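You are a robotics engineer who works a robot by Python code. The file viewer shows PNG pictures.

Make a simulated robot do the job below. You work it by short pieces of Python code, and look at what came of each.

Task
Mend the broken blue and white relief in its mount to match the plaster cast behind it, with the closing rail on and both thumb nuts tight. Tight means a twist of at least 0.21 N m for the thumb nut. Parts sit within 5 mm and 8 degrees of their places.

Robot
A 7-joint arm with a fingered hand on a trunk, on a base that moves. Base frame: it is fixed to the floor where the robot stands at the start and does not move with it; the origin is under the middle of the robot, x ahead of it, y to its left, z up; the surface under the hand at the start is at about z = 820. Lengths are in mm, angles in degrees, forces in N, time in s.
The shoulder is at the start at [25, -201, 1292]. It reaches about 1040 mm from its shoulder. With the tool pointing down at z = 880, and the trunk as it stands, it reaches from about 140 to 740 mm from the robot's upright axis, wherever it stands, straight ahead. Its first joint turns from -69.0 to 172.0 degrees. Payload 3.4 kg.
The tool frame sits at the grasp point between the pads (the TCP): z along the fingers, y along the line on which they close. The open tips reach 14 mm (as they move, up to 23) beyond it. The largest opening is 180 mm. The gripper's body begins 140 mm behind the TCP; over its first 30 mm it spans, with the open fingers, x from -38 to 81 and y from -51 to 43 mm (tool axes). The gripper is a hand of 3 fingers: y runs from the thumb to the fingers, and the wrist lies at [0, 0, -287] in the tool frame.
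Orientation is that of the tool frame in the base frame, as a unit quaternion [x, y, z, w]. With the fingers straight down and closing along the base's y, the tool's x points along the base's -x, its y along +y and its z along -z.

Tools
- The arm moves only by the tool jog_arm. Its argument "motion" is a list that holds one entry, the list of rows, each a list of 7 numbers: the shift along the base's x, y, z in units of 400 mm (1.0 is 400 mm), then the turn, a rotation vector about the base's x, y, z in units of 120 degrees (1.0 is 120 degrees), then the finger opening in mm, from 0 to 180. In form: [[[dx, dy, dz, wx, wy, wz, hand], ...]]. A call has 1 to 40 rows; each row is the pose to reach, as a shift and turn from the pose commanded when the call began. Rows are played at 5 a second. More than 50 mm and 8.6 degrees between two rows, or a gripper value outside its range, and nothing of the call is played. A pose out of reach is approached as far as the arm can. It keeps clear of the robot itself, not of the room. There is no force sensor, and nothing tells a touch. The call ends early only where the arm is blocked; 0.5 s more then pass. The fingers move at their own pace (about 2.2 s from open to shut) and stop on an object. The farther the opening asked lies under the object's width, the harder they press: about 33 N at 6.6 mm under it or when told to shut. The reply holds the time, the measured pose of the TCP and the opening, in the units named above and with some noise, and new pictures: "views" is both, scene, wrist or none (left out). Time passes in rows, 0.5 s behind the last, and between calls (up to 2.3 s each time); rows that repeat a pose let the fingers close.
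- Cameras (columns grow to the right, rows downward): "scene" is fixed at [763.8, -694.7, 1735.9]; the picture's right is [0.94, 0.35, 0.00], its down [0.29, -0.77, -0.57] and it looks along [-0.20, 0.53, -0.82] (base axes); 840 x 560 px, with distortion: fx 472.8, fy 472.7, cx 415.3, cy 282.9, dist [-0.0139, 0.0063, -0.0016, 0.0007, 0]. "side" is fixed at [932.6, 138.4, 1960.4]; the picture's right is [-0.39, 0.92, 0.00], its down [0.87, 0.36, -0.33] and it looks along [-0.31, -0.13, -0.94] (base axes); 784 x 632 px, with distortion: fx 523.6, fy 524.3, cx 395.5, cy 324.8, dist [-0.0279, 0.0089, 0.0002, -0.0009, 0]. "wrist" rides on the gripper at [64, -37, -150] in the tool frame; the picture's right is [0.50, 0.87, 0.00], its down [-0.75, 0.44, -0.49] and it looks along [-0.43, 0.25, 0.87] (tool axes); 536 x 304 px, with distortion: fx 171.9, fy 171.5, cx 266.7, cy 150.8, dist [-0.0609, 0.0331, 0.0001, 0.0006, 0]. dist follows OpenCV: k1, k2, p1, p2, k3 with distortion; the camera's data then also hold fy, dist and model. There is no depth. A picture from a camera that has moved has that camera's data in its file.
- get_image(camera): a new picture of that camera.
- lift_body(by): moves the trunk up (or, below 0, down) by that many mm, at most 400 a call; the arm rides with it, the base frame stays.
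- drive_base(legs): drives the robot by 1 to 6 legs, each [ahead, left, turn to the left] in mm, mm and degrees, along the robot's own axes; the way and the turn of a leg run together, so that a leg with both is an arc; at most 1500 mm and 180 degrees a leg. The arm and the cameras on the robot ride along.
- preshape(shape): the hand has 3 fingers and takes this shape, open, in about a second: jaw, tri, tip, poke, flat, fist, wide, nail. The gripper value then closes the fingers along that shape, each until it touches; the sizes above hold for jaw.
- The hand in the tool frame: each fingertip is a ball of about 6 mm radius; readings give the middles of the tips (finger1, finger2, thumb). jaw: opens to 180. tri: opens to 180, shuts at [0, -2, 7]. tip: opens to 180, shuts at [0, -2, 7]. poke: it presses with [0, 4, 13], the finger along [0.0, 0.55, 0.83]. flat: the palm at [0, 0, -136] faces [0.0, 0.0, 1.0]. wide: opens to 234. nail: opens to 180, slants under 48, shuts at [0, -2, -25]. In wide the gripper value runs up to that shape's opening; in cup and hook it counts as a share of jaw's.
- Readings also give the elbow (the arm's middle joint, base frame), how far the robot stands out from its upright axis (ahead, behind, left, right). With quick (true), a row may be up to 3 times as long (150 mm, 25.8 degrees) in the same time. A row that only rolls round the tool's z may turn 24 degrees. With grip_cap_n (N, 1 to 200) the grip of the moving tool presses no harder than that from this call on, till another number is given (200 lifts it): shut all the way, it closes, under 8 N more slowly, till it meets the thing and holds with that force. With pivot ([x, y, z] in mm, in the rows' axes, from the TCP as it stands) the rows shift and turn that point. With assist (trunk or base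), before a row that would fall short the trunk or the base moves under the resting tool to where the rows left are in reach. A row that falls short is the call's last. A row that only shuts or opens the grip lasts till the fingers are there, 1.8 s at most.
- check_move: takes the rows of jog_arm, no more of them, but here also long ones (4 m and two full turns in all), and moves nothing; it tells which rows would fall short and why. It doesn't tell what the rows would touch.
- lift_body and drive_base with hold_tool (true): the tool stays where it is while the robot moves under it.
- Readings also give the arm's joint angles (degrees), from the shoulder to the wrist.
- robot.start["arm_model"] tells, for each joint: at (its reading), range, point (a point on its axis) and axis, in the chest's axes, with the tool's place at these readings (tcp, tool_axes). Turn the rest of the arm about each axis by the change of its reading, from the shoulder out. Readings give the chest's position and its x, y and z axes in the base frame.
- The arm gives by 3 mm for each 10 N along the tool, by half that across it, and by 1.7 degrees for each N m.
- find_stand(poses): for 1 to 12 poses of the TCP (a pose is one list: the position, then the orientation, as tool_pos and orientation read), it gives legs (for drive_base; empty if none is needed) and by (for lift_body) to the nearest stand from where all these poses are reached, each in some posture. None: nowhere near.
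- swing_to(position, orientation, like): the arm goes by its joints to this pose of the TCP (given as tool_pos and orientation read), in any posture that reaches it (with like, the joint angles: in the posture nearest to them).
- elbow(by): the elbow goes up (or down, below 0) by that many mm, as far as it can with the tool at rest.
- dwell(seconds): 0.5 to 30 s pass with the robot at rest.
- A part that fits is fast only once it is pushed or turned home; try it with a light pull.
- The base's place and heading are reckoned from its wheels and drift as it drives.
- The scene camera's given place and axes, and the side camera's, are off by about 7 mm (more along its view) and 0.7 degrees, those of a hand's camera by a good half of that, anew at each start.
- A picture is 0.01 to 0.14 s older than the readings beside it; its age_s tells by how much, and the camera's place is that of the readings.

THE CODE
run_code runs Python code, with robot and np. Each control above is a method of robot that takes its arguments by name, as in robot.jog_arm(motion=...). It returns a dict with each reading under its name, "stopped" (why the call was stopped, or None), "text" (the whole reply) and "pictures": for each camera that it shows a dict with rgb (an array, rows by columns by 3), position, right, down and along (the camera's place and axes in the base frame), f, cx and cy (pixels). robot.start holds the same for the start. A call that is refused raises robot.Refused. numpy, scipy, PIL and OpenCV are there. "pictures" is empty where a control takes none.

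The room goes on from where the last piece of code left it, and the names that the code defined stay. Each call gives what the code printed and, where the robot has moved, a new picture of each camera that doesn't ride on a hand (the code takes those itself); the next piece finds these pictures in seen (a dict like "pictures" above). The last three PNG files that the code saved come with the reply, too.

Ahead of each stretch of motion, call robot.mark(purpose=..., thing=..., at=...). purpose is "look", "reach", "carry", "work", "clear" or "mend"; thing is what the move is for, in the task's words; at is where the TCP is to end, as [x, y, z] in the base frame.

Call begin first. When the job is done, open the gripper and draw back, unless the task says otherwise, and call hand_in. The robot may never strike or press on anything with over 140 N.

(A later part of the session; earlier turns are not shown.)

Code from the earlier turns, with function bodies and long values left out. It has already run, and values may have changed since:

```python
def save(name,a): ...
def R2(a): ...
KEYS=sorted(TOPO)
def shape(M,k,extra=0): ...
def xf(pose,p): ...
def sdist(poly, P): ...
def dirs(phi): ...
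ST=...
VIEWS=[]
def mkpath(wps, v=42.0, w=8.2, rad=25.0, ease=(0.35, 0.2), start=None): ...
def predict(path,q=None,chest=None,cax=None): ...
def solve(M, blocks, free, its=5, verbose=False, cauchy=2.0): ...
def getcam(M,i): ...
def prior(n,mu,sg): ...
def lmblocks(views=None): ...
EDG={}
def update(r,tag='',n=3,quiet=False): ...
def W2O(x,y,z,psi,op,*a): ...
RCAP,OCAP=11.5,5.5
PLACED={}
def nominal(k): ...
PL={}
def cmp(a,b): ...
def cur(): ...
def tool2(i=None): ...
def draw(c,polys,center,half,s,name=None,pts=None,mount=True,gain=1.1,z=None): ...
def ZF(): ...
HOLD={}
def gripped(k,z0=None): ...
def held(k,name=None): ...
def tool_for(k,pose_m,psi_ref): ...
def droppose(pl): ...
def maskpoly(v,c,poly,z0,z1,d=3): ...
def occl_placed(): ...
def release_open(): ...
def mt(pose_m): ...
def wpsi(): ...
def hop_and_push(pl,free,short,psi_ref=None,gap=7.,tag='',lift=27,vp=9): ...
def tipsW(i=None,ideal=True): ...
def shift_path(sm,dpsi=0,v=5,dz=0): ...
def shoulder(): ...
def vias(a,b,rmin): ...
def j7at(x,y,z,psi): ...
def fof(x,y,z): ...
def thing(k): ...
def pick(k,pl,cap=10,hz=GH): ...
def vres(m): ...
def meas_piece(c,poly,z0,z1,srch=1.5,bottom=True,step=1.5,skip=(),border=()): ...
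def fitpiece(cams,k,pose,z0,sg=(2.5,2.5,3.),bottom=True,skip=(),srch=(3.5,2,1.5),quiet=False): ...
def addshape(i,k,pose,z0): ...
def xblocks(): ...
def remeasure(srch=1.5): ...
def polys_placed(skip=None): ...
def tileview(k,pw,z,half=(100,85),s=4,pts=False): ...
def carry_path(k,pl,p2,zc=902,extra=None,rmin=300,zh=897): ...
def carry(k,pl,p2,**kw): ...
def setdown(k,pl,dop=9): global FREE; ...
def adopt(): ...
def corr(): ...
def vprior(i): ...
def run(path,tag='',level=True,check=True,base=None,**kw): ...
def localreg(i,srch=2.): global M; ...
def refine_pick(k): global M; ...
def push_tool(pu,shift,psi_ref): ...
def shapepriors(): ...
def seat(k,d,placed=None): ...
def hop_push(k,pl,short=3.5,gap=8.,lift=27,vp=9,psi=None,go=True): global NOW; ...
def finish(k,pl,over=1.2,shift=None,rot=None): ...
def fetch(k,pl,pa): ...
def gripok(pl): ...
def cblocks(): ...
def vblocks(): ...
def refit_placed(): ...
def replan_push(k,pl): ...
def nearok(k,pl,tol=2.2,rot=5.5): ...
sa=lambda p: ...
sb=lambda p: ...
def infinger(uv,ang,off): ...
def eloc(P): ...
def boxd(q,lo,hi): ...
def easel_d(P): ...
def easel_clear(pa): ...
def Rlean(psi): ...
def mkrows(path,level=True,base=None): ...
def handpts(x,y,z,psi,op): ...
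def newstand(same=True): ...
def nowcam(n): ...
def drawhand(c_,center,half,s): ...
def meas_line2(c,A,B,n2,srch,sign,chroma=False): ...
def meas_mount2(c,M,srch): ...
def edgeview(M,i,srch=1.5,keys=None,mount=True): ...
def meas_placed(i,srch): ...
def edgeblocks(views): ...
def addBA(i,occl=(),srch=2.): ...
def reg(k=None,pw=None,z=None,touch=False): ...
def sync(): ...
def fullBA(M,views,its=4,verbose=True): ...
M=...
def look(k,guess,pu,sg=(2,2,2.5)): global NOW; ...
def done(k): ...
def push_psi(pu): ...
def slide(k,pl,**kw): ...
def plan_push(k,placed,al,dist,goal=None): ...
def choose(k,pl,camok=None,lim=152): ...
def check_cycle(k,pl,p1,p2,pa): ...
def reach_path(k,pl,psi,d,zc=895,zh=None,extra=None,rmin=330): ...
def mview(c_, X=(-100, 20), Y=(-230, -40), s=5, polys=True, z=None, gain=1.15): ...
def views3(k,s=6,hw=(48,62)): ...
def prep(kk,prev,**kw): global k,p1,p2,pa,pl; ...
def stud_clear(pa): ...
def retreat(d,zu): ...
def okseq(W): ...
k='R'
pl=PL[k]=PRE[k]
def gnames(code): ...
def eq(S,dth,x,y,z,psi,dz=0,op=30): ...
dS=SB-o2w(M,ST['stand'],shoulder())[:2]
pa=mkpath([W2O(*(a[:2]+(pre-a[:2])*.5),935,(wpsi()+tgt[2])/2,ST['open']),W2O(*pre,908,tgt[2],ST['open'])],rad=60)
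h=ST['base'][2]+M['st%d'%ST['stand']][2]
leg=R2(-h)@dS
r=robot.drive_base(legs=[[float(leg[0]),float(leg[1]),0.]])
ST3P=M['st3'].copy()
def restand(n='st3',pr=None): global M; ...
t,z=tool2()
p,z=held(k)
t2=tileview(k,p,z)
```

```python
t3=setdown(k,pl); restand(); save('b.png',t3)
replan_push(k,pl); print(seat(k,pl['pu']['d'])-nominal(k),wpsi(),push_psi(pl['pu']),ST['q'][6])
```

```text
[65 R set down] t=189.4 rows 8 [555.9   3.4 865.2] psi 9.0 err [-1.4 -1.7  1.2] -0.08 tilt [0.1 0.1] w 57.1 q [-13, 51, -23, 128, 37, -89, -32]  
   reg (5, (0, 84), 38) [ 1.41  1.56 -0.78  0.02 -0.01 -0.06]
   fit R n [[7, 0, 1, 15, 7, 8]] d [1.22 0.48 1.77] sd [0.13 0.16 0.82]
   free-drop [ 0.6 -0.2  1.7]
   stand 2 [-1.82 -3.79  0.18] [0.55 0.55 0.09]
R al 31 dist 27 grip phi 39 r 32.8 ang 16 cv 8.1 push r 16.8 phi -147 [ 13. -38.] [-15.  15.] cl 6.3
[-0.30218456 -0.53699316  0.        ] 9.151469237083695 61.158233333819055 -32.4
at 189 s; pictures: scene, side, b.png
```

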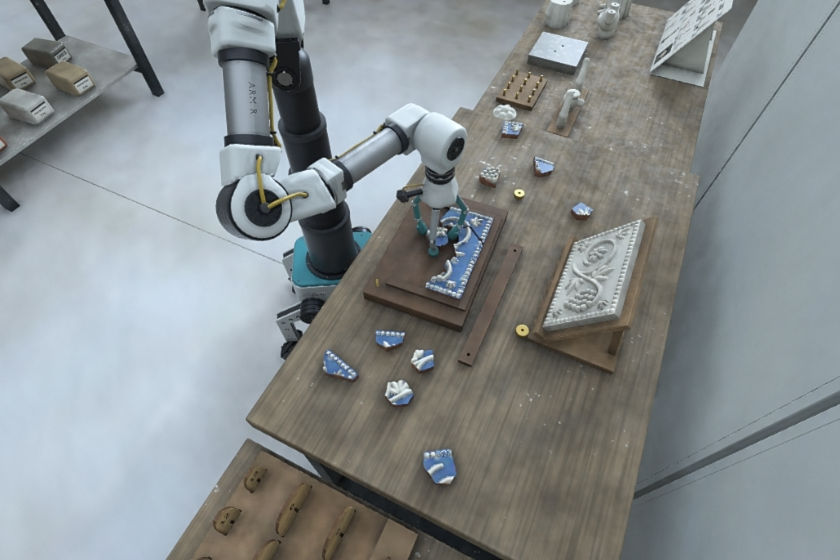

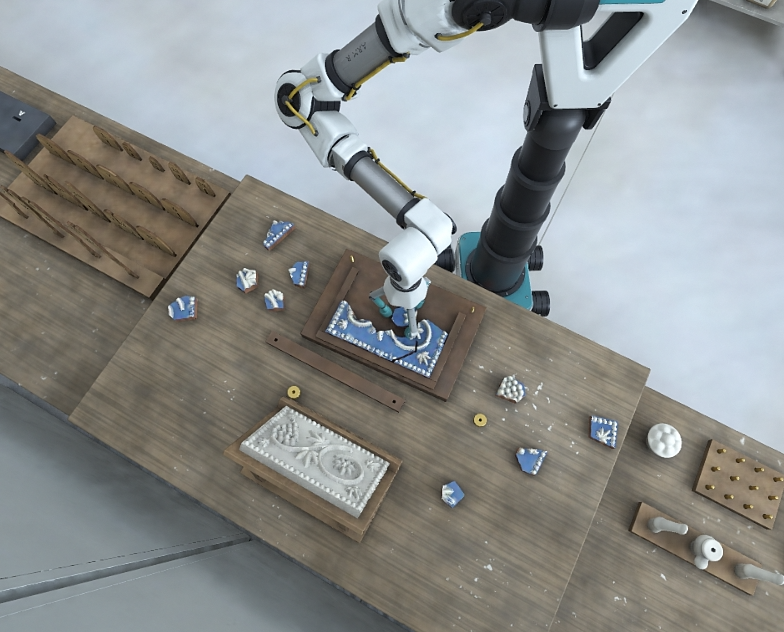

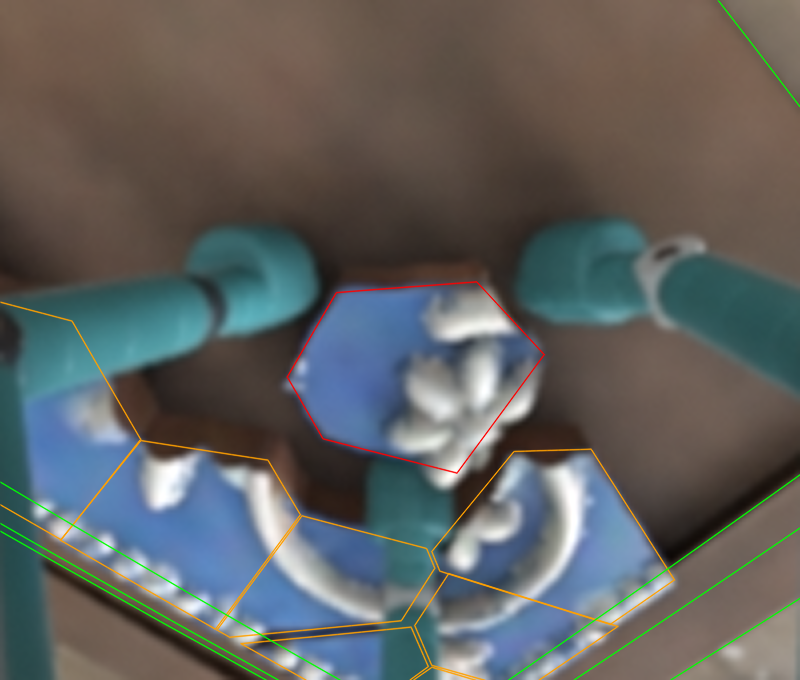

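```python
t1=hop_push(k,pl,psi=61,short=2.0,lift=29); restand(); print(ST['nowsd']); save('a.png',views3(k))
```

```text
[66 R slid] t=194.1 rows 17 [548.    1.7 867. ] psi 61.1 err [ 0.6  0.2 -1. ] 0.14 tilt [0.1 0.2] w 22.6 q [-9, 60, -32, 130, 41, -82, -76]  
   reg (4, (0, 57), 21) [ 0.4  -0.45  0.04  0.02 -0.   -0.  ]
   fit R n [[0, 0, 0, 4, 0, 0]] d [-0.12 -0.11  0.12] sd [1.4  1.5  2.45]
   to seat [ 1.8  1.1 -0.1] vs nominal [-2.1 -1.7  0.1] tips [5.6 6.7]
   stand 3 [-1.54 -3.92  0.18] [0.44 0.45 0.07]
[1.40419284 1.50340692 2.45147059]
at 194 s; pictures: scene, side, a.png
```

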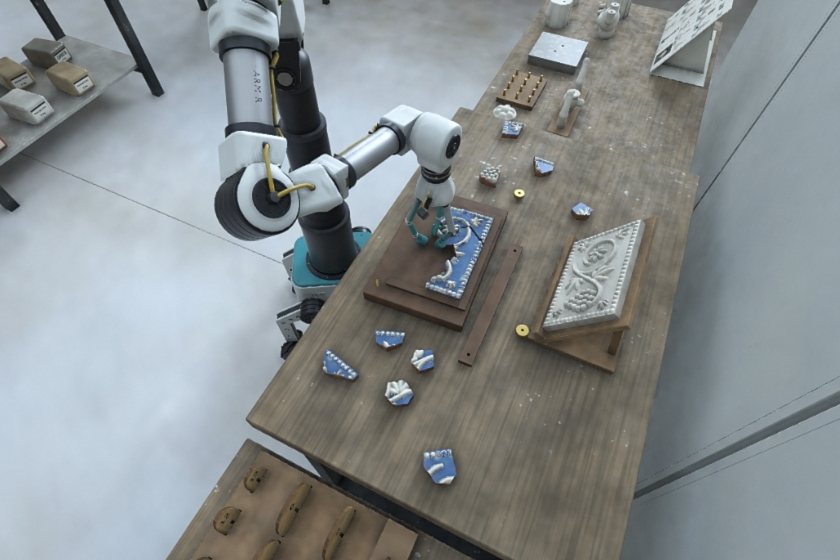

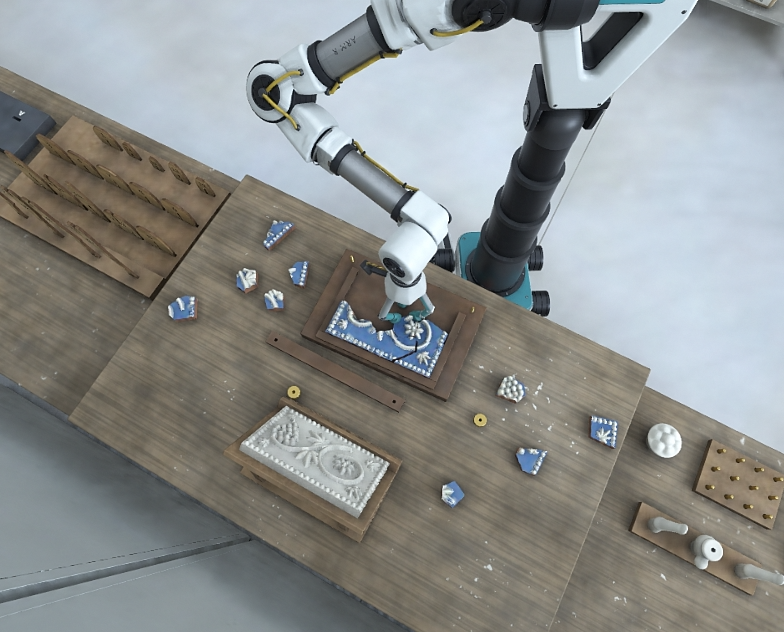

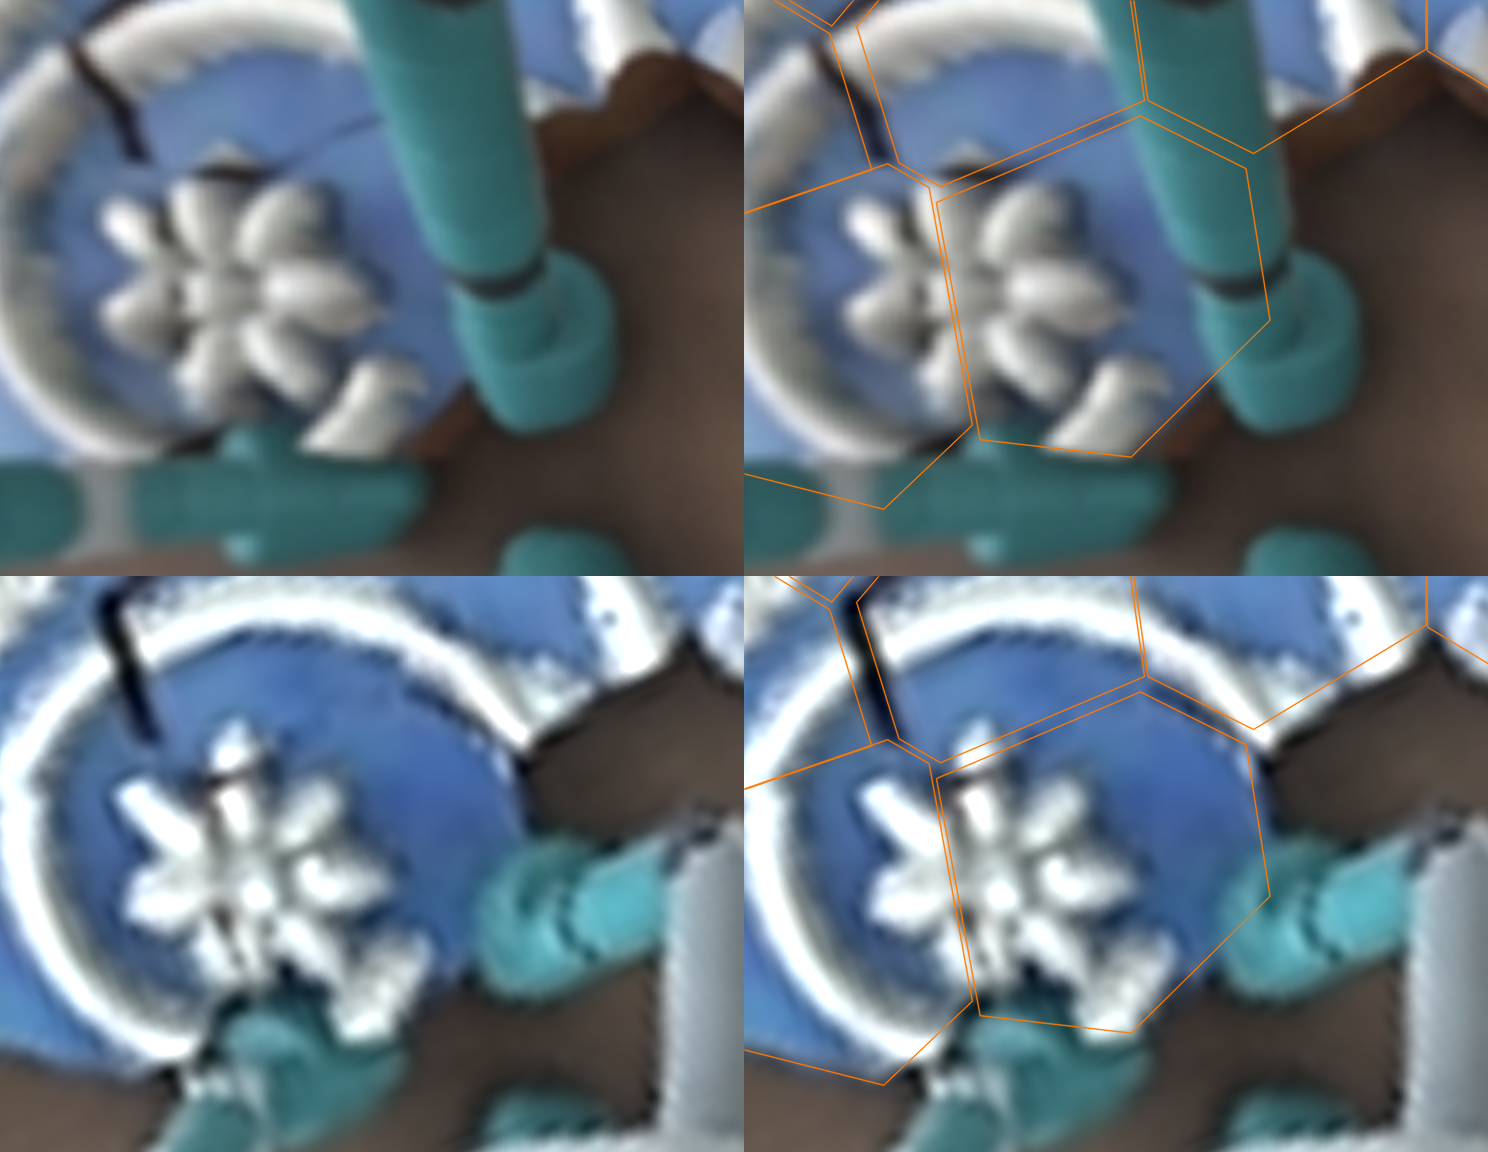

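```python
NOW=nominal(k)+np.array([-0.8,-0.8,0.]); done(k)
prep('D','R'); print(stud_clear(pa))
```

```text
D al 45 dist 29 grip phi 32 r 31.3 ang 15 cv 7.7 push r 15.9 phi -137 [ 32. -14.] [-14.  15.] cl 3.7
cone (np.float64(8.877948576801614), np.float64(58.59208181411718), ['R', 'J', 'A'])
   psi options [(20.6, 88.9, -0.3, -159, -19), (24.6, -31.1, -120.3, -39, 101), (63.1, -151.1, 119.7, 81, -139)] ik 0.0 0.0
   cycle of 15 : every row is in reach
14 easel 99 push psi -168.96556490385296 angs [ 0. -2. 15.]
55.653209958980646
at 194 s; pictures: scene, side, b.png
```

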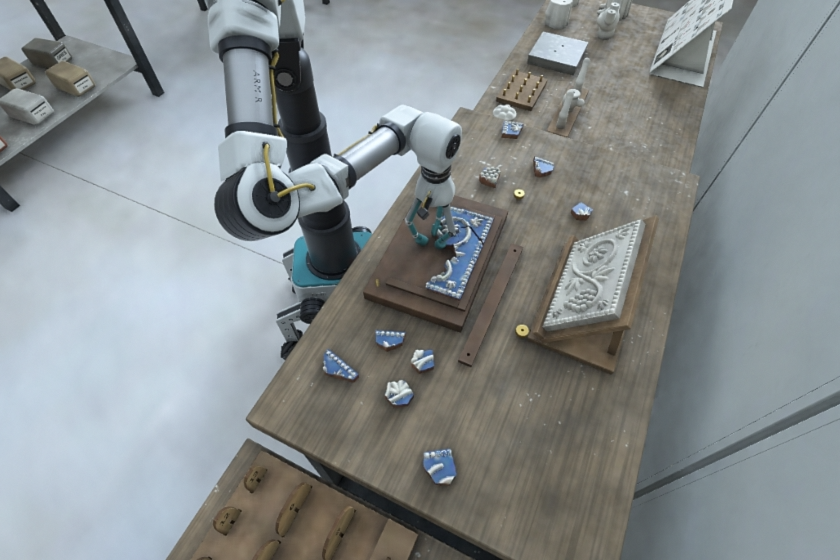

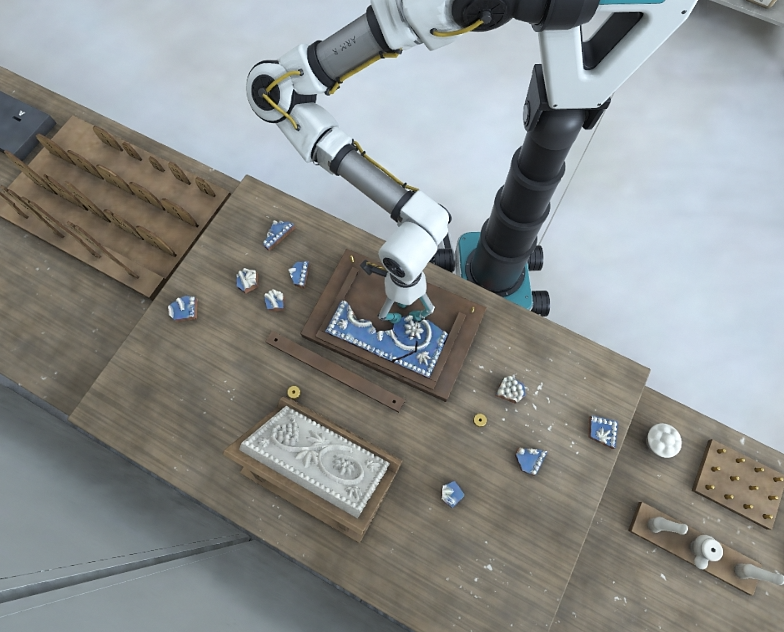

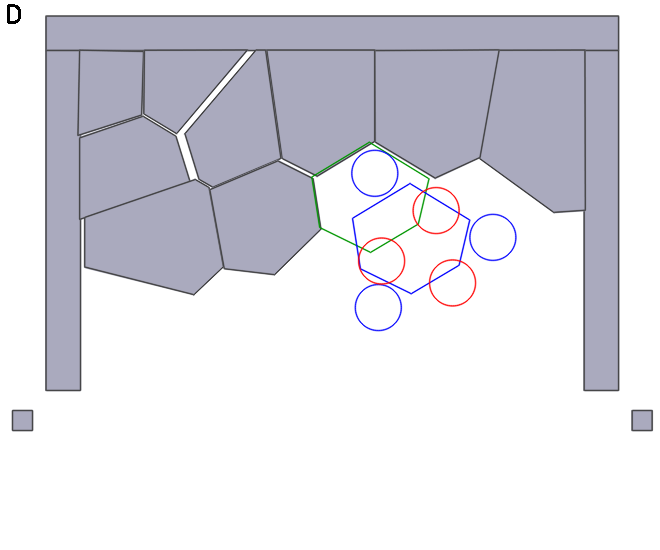

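```python
def table_clear(k,pl):
    g=pl['g']; c=xf(M['p'+k],g['c']); T=c+(g['r']+6.5+OCAP)*dirs(g['phi']+M['p'+k][2])
    return min([sdist(xf(M['p'+j],shape(M,j)),T)[0].min()-RCAP for j in KEYS if j not in PLACED and j!=k]+[99])
p1,p2=-31.1,-120.3; pa=reach_path(k,pl,p1,PL['R']['pu']['d']); print(table_clear(k,pl),check_cycle(k,pl,p1,p2,pa),stud_clear(pa))
if table_clear(k,pl)>5:
    t1=fetch(k,pl,pa); restand(); print(gripok(pl)); save('a.png',t1)
    if gripok(pl):
        t2=carry(k,pl,p2); t3=setdown(k,pl); restand(); save('b.png',np.hstack([t2,t3]))
```

```text
cycle of 16 : every row is in reach
25.803851375508202 True 51.26478275139587
[67 over D] t=197.8 rows 16 [ 611.5 -378.1  879.3] psi -31.2 err [ 0.5 -0.7  0.8] 0.08 tilt [-0.2  0.5] w 60.8 q [-46, 55, 32, 98, 63, -75, -46]  
   pick view (5, (140, 34), 0) v [ 0.38  0.12 -1.56 -0.06 -0.08 -0.03] shard moved [0.09 0.07 1.45] sd [0.09 0.09 0.42]
[68 D gripped] t=200.4 rows 8 [ 609.7 -377.6  837.6] psi -30.0 err [-1.3 -0.3  1.2] -0.16 tilt [-0.2 -0.3] w 46.3 q [-42, 55, 24, 93, 61, -70, -47]  
   fit D n [[0, 0, 11, 0, 0, 0]] d [-0.45  0.8   0.12] sd [2.18 1.24 1.54]
   r pred 31.3, tips [28.8 28.7 27.4] dz 17.0
   stand 4 [-1.45 -3.94  0.18] [0.4  0.4  0.06]
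True
[69 D over mount] t=203.9 rows 16 [567.5 -53.9 897.6] psi -120.3 err [-0.7  0.6  0.6] 0.4 tilt [-0.4  0.3] w 44.9 q [-20, 36, 1, 129, 35, -103, 76]  
   reg (1, (26, 53), 31) [ 0.12  0.76 -0.28 -0.33  0.13  0.04]
   fit D n [[4, 0, 12, 0, 0, 0]] d [ 0.66 -0.63 -0.02] sd [0.27 0.35 1.16]
[70 D set down] t=206.0 rows 7 [567.9 -55.1 865.9] psi -120.9 err [ 0.4 -1.2  0.9] -0.16 tilt [0.6 0.2] w 53.1 q [-21, 34, -1, 125, 31, -98, 76]  
   reg (1, (0, 61), 36) [-0.53  1.9  -1.19 -0.36  0.27 -0.03]
   fit D n [[4, 0, 11, 0, 0, 0]] d [-0.03  0.45  0.12] sd [0.29 0.37 1.38]
   free-drop [ 0.1 -0.  -0. ]
   stand 6 [-1.53 -3.51  0.18] [0.32 0.32 0.05]
at 206 s; pictures: scene, side, a.png, b.png
```

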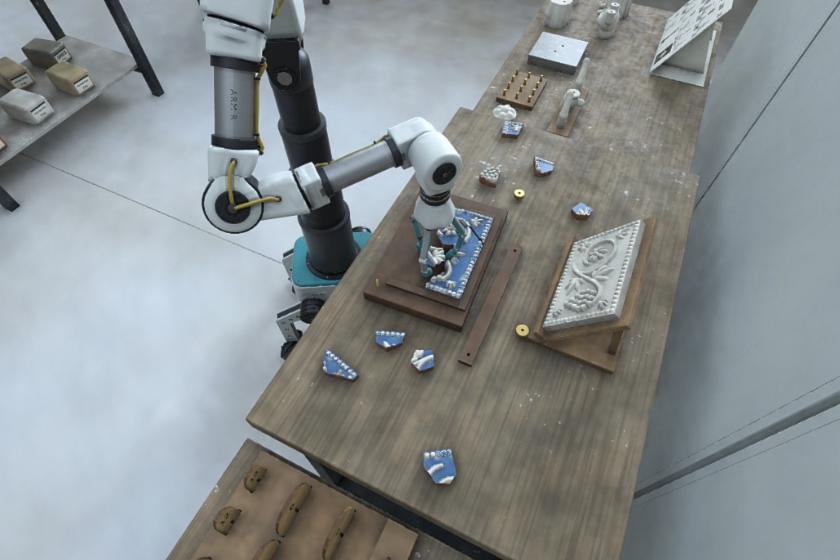

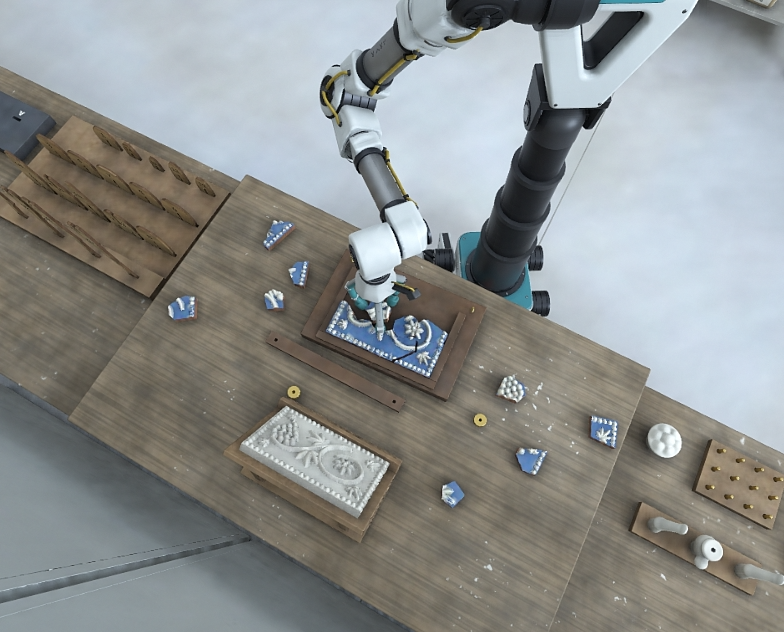

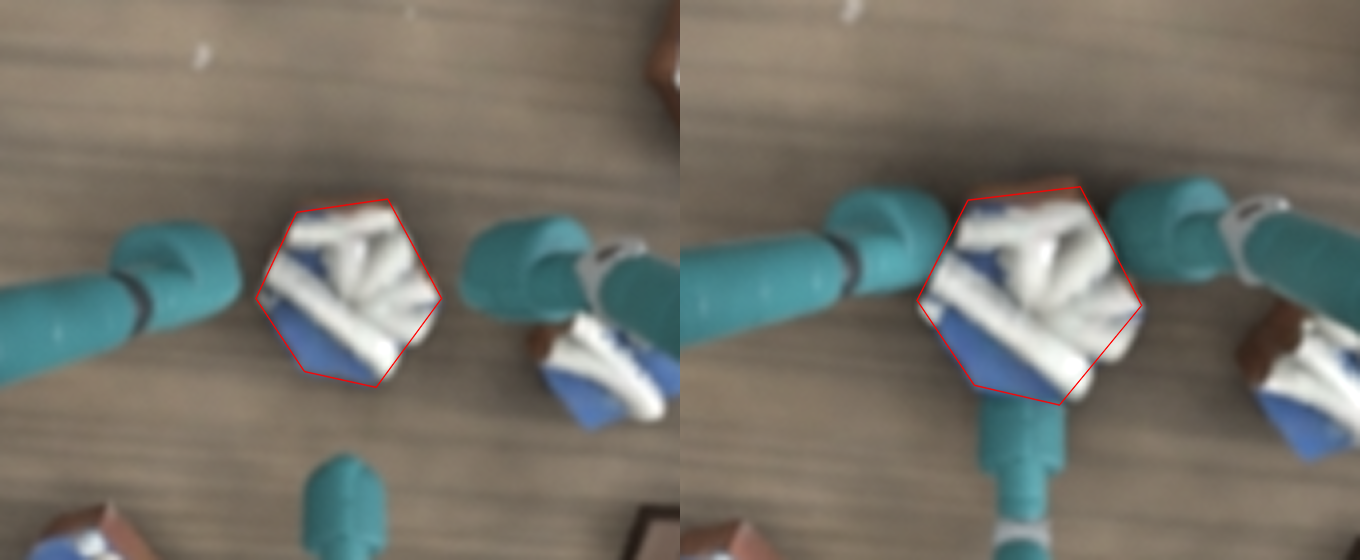

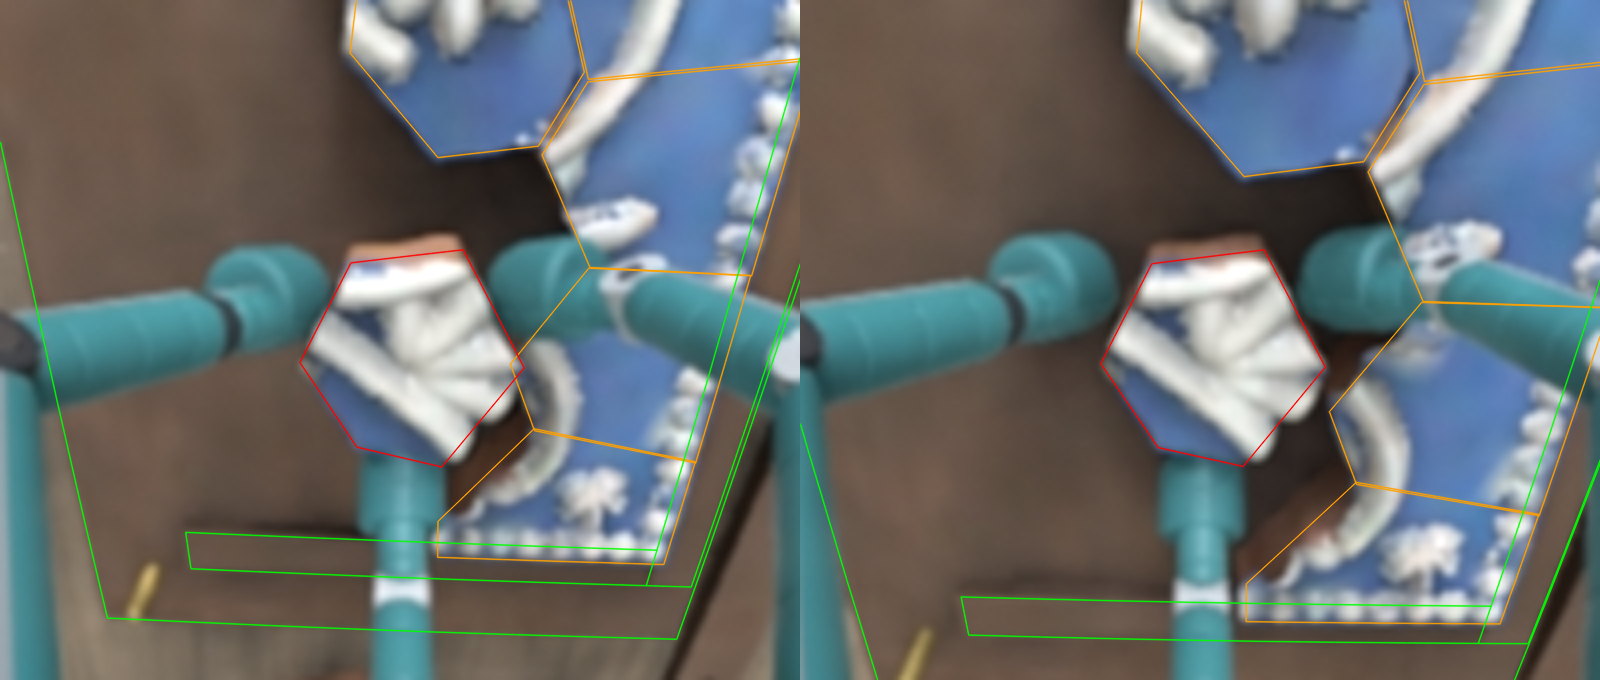

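```python
print(ST['r']['elbow']); replan_push(k,pl); print(seat(k,pl['pu']['d'])-nominal(k),wpsi(),push_psi(pl['pu']),ST['q'][6])
t1=hop_push(k,pl,psi=-169,short=1.5,lift=29); restand(); print(ST['nowsd'],ST['r']['elbow']); save('a.png',views3(k))
```

```text
[252.1, -242.9, 1128.6]
D al 45 dist 28 grip phi 32 r 31.3 ang 15 cv 7.7 push r 15.9 phi -137 [ 32. -14.] [-14.  15.] cl 3.4
[-0.8127355  -0.63008663  0.        ] -120.69966360920891 -168.6172469405172 75.5
[71 D slid] t=209.6 rows 16 [562.  -62.1 868.8] psi -168.9 err [ 0.7 -1.3  0.8] -0.14 tilt [0.2 0.2] w 20.1 q [-20, 23, 6, 125, 25, -105, 113]  
   reg (1, (7, 91), 97) [-0.45 -0.84 -0.76 -0.07  0.23 -0.07]
   fit D n [[0, 0, 6, 0, 0, 0]] d [-2.65 -1.44 -0.43] sd [1.   1.77 2.19]
   to seat [3.7 2.6 0.4] vs nominal [-4.5 -3.2 -0.4] tips [5.5 6.7]
   stand 7 [-1.53 -3.79  0.17] [0.3  0.3  0.05]
[0.99970593 1.76558365 2.18742919] [223.9, -189.7, 1093.7]
at 210 s; pictures: scene, side, a.png
```

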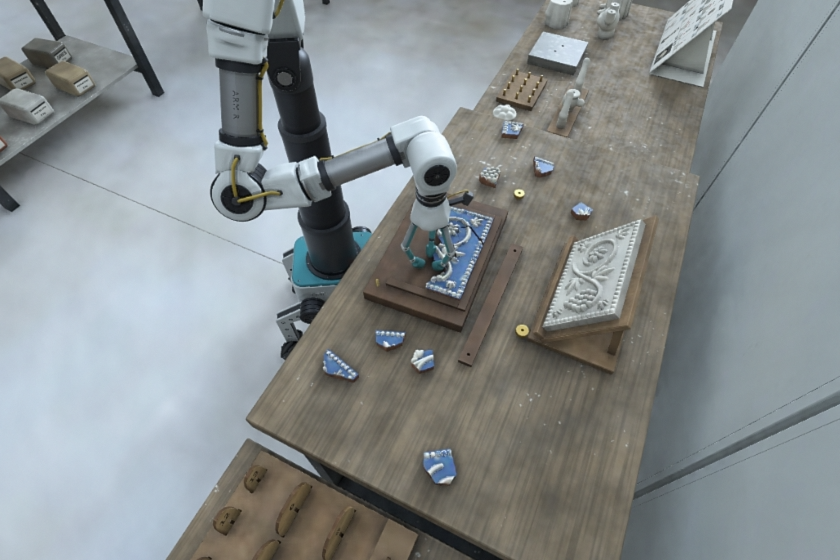

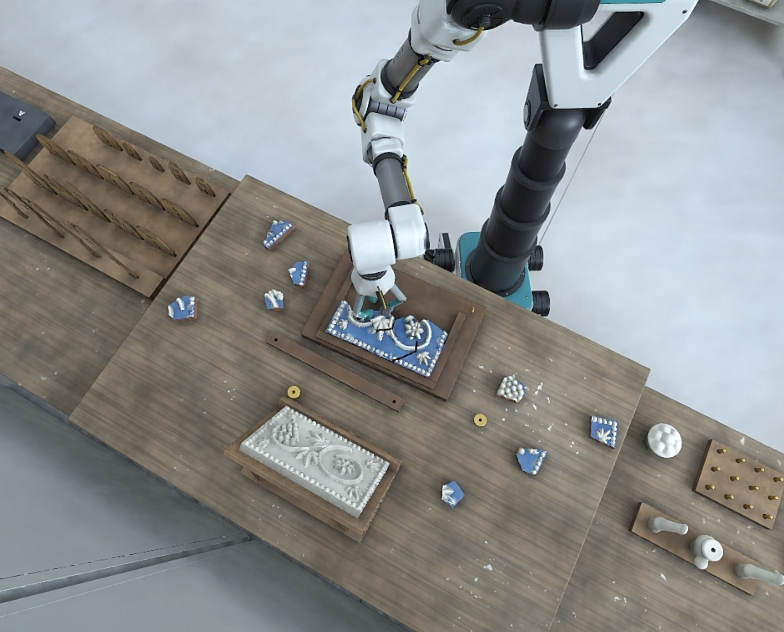

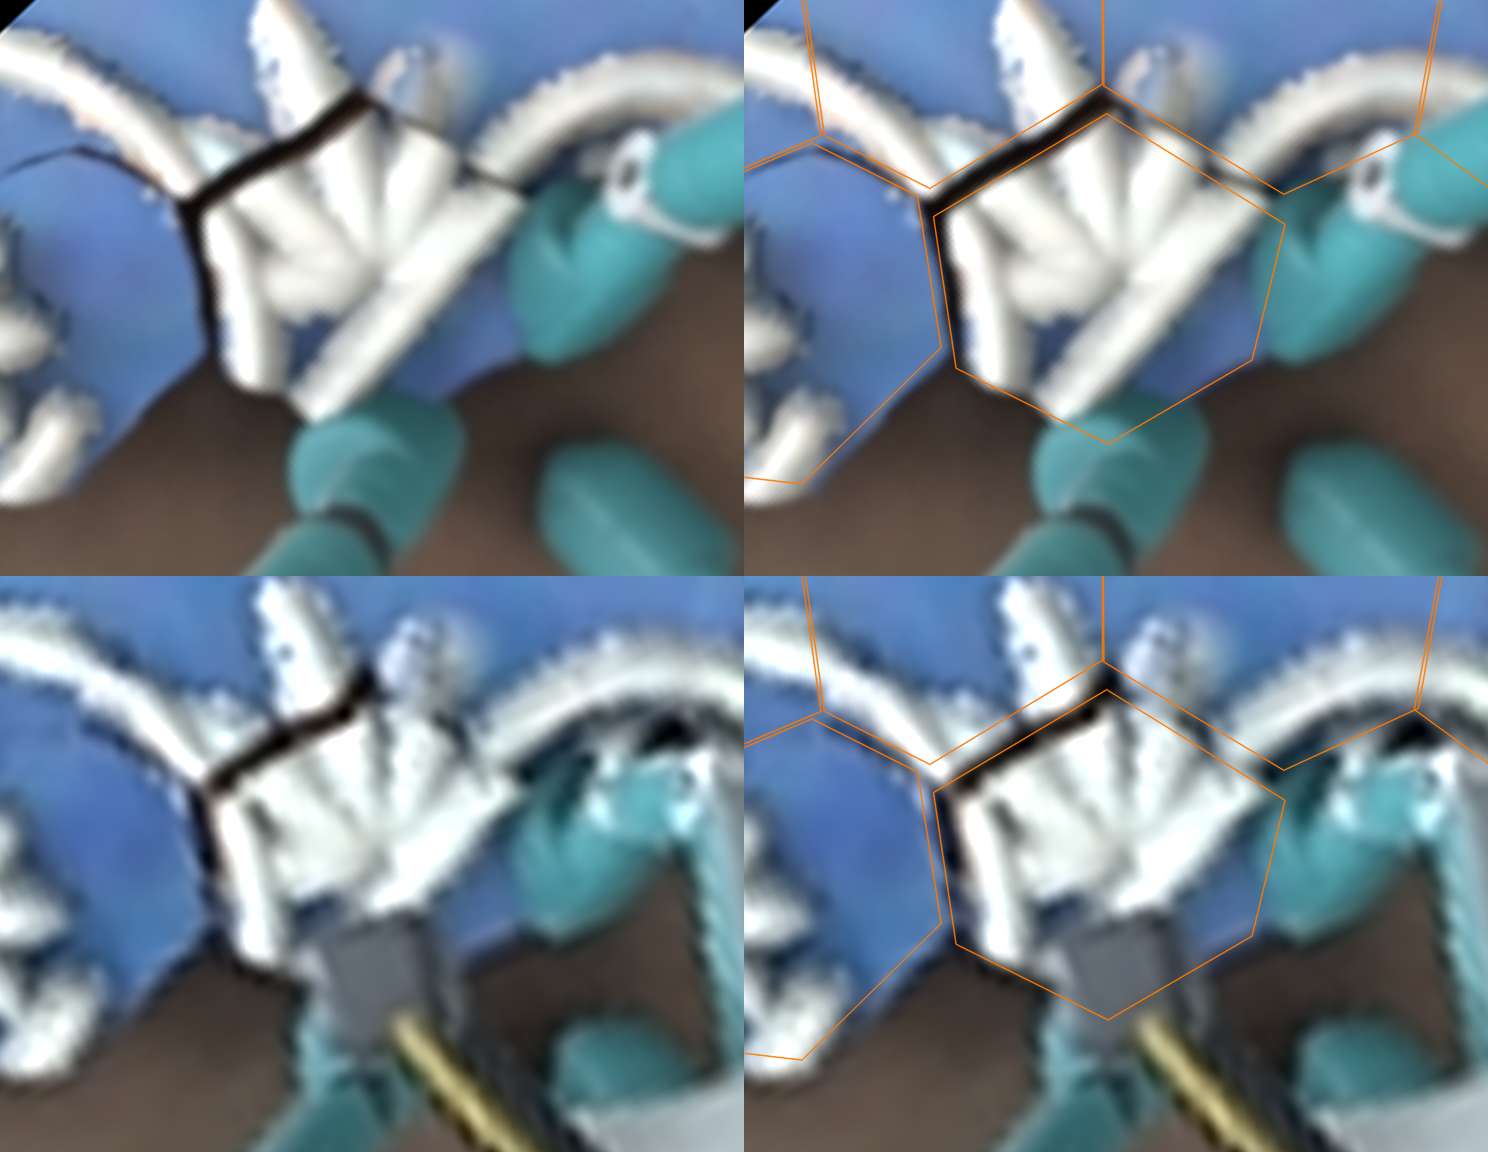

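```python
im=finish(k,pl,shift=(3.0,3.7),rot=0); print(ST['nowsd']); save('a.png',views3(k))
```

```text
[72 D home] t=210.5 rows 3 [564.5 -59.1 868.1] psi -169.0 err [-0.1 -0.   0.1] 0.01 tilt [0.2 0.2] w 20.1 q [-19, 23, 6, 125, 24, -105, 113]  
   reg (0, (6, 107), 100) [-0.29 -0.91 -0.54  0.07  0.17  0.02]
   fit D n [[0, 0, 7, 0, 0, 0]] d [-0.88 -0.48 -0.16] sd [0.52 0.88 1.13]
   to seat [0.9 0.5 0.2] vs nominal [-1.7 -1.1 -0.2] tips [5.4 6.1]
[0.52022526 0.88359053 1.13353975]
at 211 s; pictures: scene, side, a.png
```

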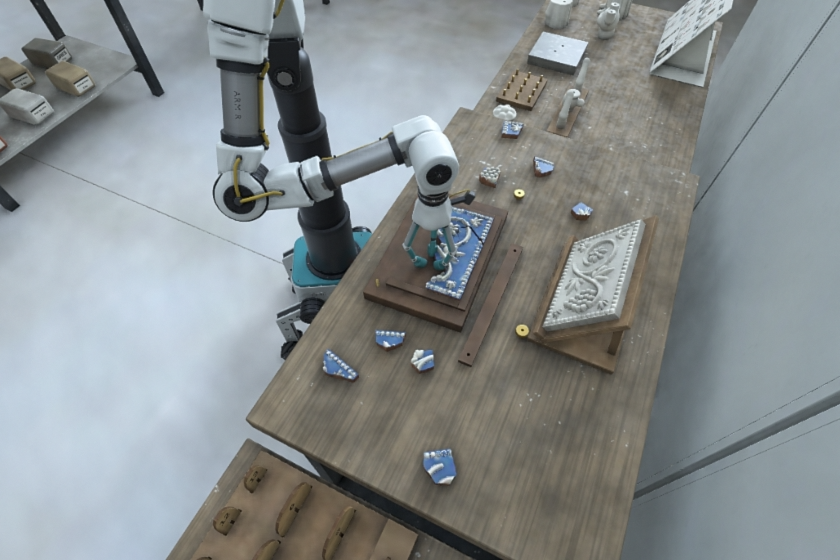

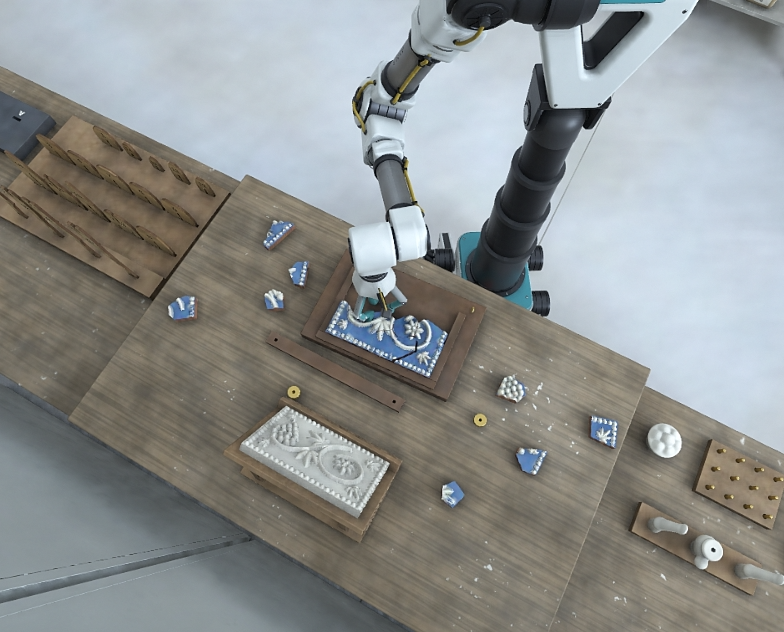

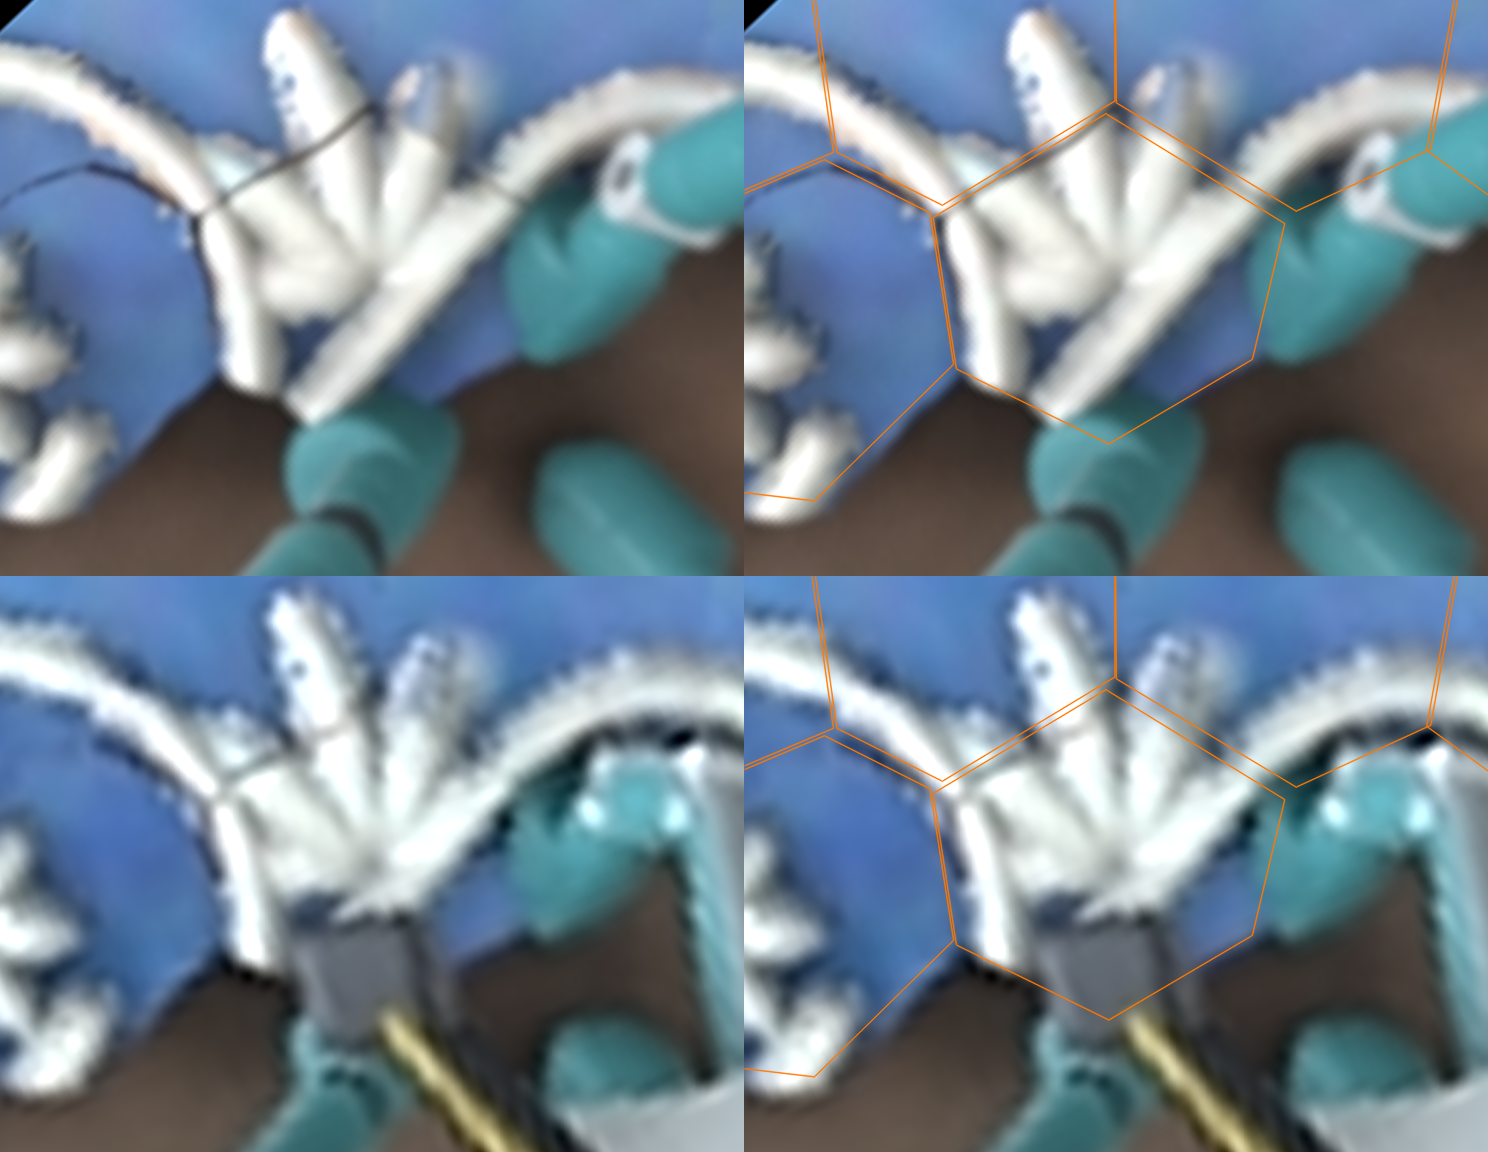

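```python
NOW=nominal(k)+np.array([-1.0,-1.3,0.]); done(k)
prep('L','D'); print(stud_clear(pa),table_clear(k,pl)); print(predict(pa)[::3].round())
```

```text
L al 1 dist 41 grip phi 66 r 33.4 ang 18 cv 7.2 push r 18.6 phi 177 [ 49. -48.] [-14.  14.] cl 8.8
cone (np.float64(-13.242960936452235), np.float64(53.87635514204661), ['D', 'K', 'J'])
   psi options [(19.6, -166.6, -205.8, 137, 147), (25.5, -46.6, -85.8, 17, 27), (42.4, 73.4, 34.2, -103, -93)] ik 0.0 0.1
   cycle of 15 : every row is in reach
14 easel 99 push psi 145.2555884793713 angs [-11.   6. -18.]
65.78970325374529 88.91853130742257
[[ -19.   23.    6.  124.   25. -105.  112.    0.]
 [ -16.   23.    4.  128.   25. -110.  116.    0.]
 [  -3.   18.  -12.  122.   18. -114.  124.    0.]
 [   8.   10.  -23.  111.   14. -114.  129.    0.]
 [  15.    4.  -29.   99.   11. -110.  133.    0.]]
at 211 s; pictures: scene, side, b.png
```

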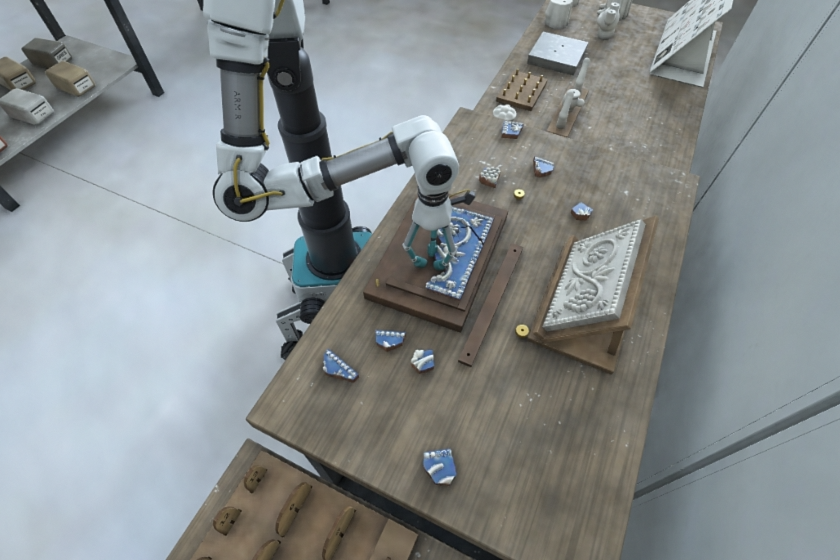

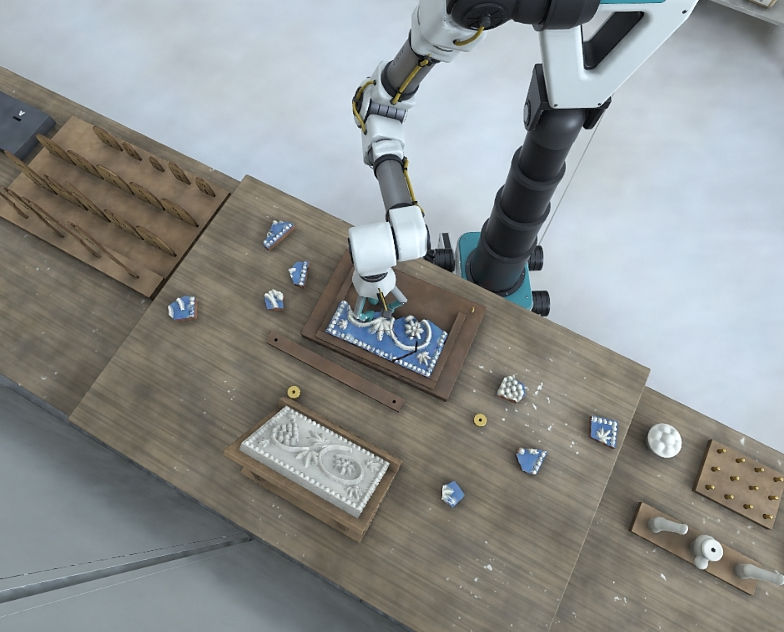

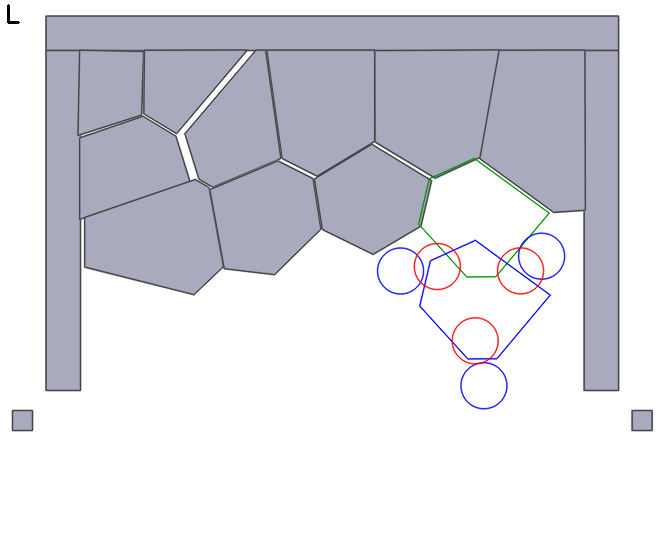

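```python
pa=mkpath(retreat(PL['D']['pu']['d'],893),rad=4)
robot.mark(purpose='clear',thing=thing('D'),at=[float(x) for x in pa[-1][:3]])
run(pa,'off D',level=False)
robot.mark(purpose='reach',thing=thing('L'),at=[float(x) for x in W2O(*M['pL'][:2],836,0,0)[:3]])
r=robot.elbow(by=220); update(r,'elbow up'); print(r['elbow']); reg(); restand()
p1,p2=choose(k,pl,lim=160); pa=reach_path(k,pl,p1,None); check_cycle(k,pl,p1,p2,pa); print(predict(pa)[::3].round())
save('a.png',np.vstack([mview(getcam(M,cur()),(-130,20),(-260,10),4,False),mview(nowcam('side'),(-130,20),(-260,10),4,True)]))
```

```text
[73 off D] t=212.1 rows 5 [558.5 -64.5 896.5] psi -169.0 err [0.1 1.  0.5] -0.02 tilt [0.3 0.2] w 20.2 q [-21, 29, 6, 130, 30, -106, 118]  
[74 elbow up] t=214.3 [558.3 -64.2 898.3] psi -168.98 tilt [0.27 0.07] w 20.2 q [-22, 77, -22, 133, 48, -69, 155] chest 1434.3 tips [[13.8, 7.9, 6.6], [-13.6, 8.4, 7.6], [0.3, -16.5, 7.3]]  
[385.5, -353.2, 1331.5]
   reg (1, (19, 81), 94) [ 0.52 -0.99 -1.34  0.09  0.15 -0.06]
   stand 9 [-1.54 -4.02  0.17] [0.26 0.26 0.04]
   psi options [(26.2, -46.6, -85.8, 34, 74), (41.7, 73.4, 34.2, -86, -46)] ik 0.0 0.1
   cycle of 16 : every row is in reach
[[-18.  75. -23. 132.  49. -71. 151.   0.]
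 [ -2.  64. -34. 130.  47. -83. 131.   0.]
 [ 11.  55. -44. 127.  46. -90. 110.   0.]
 [ 22.  47. -53. 122.  45. -94.  91.   0.]
 [ 31.  39. -60. 115.  46. -95.  70.   0.]
 [ 38.  32. -67. 106.  47. -93.  51.   0.]]
at 214 s; pictures: scene, side, a.png
```

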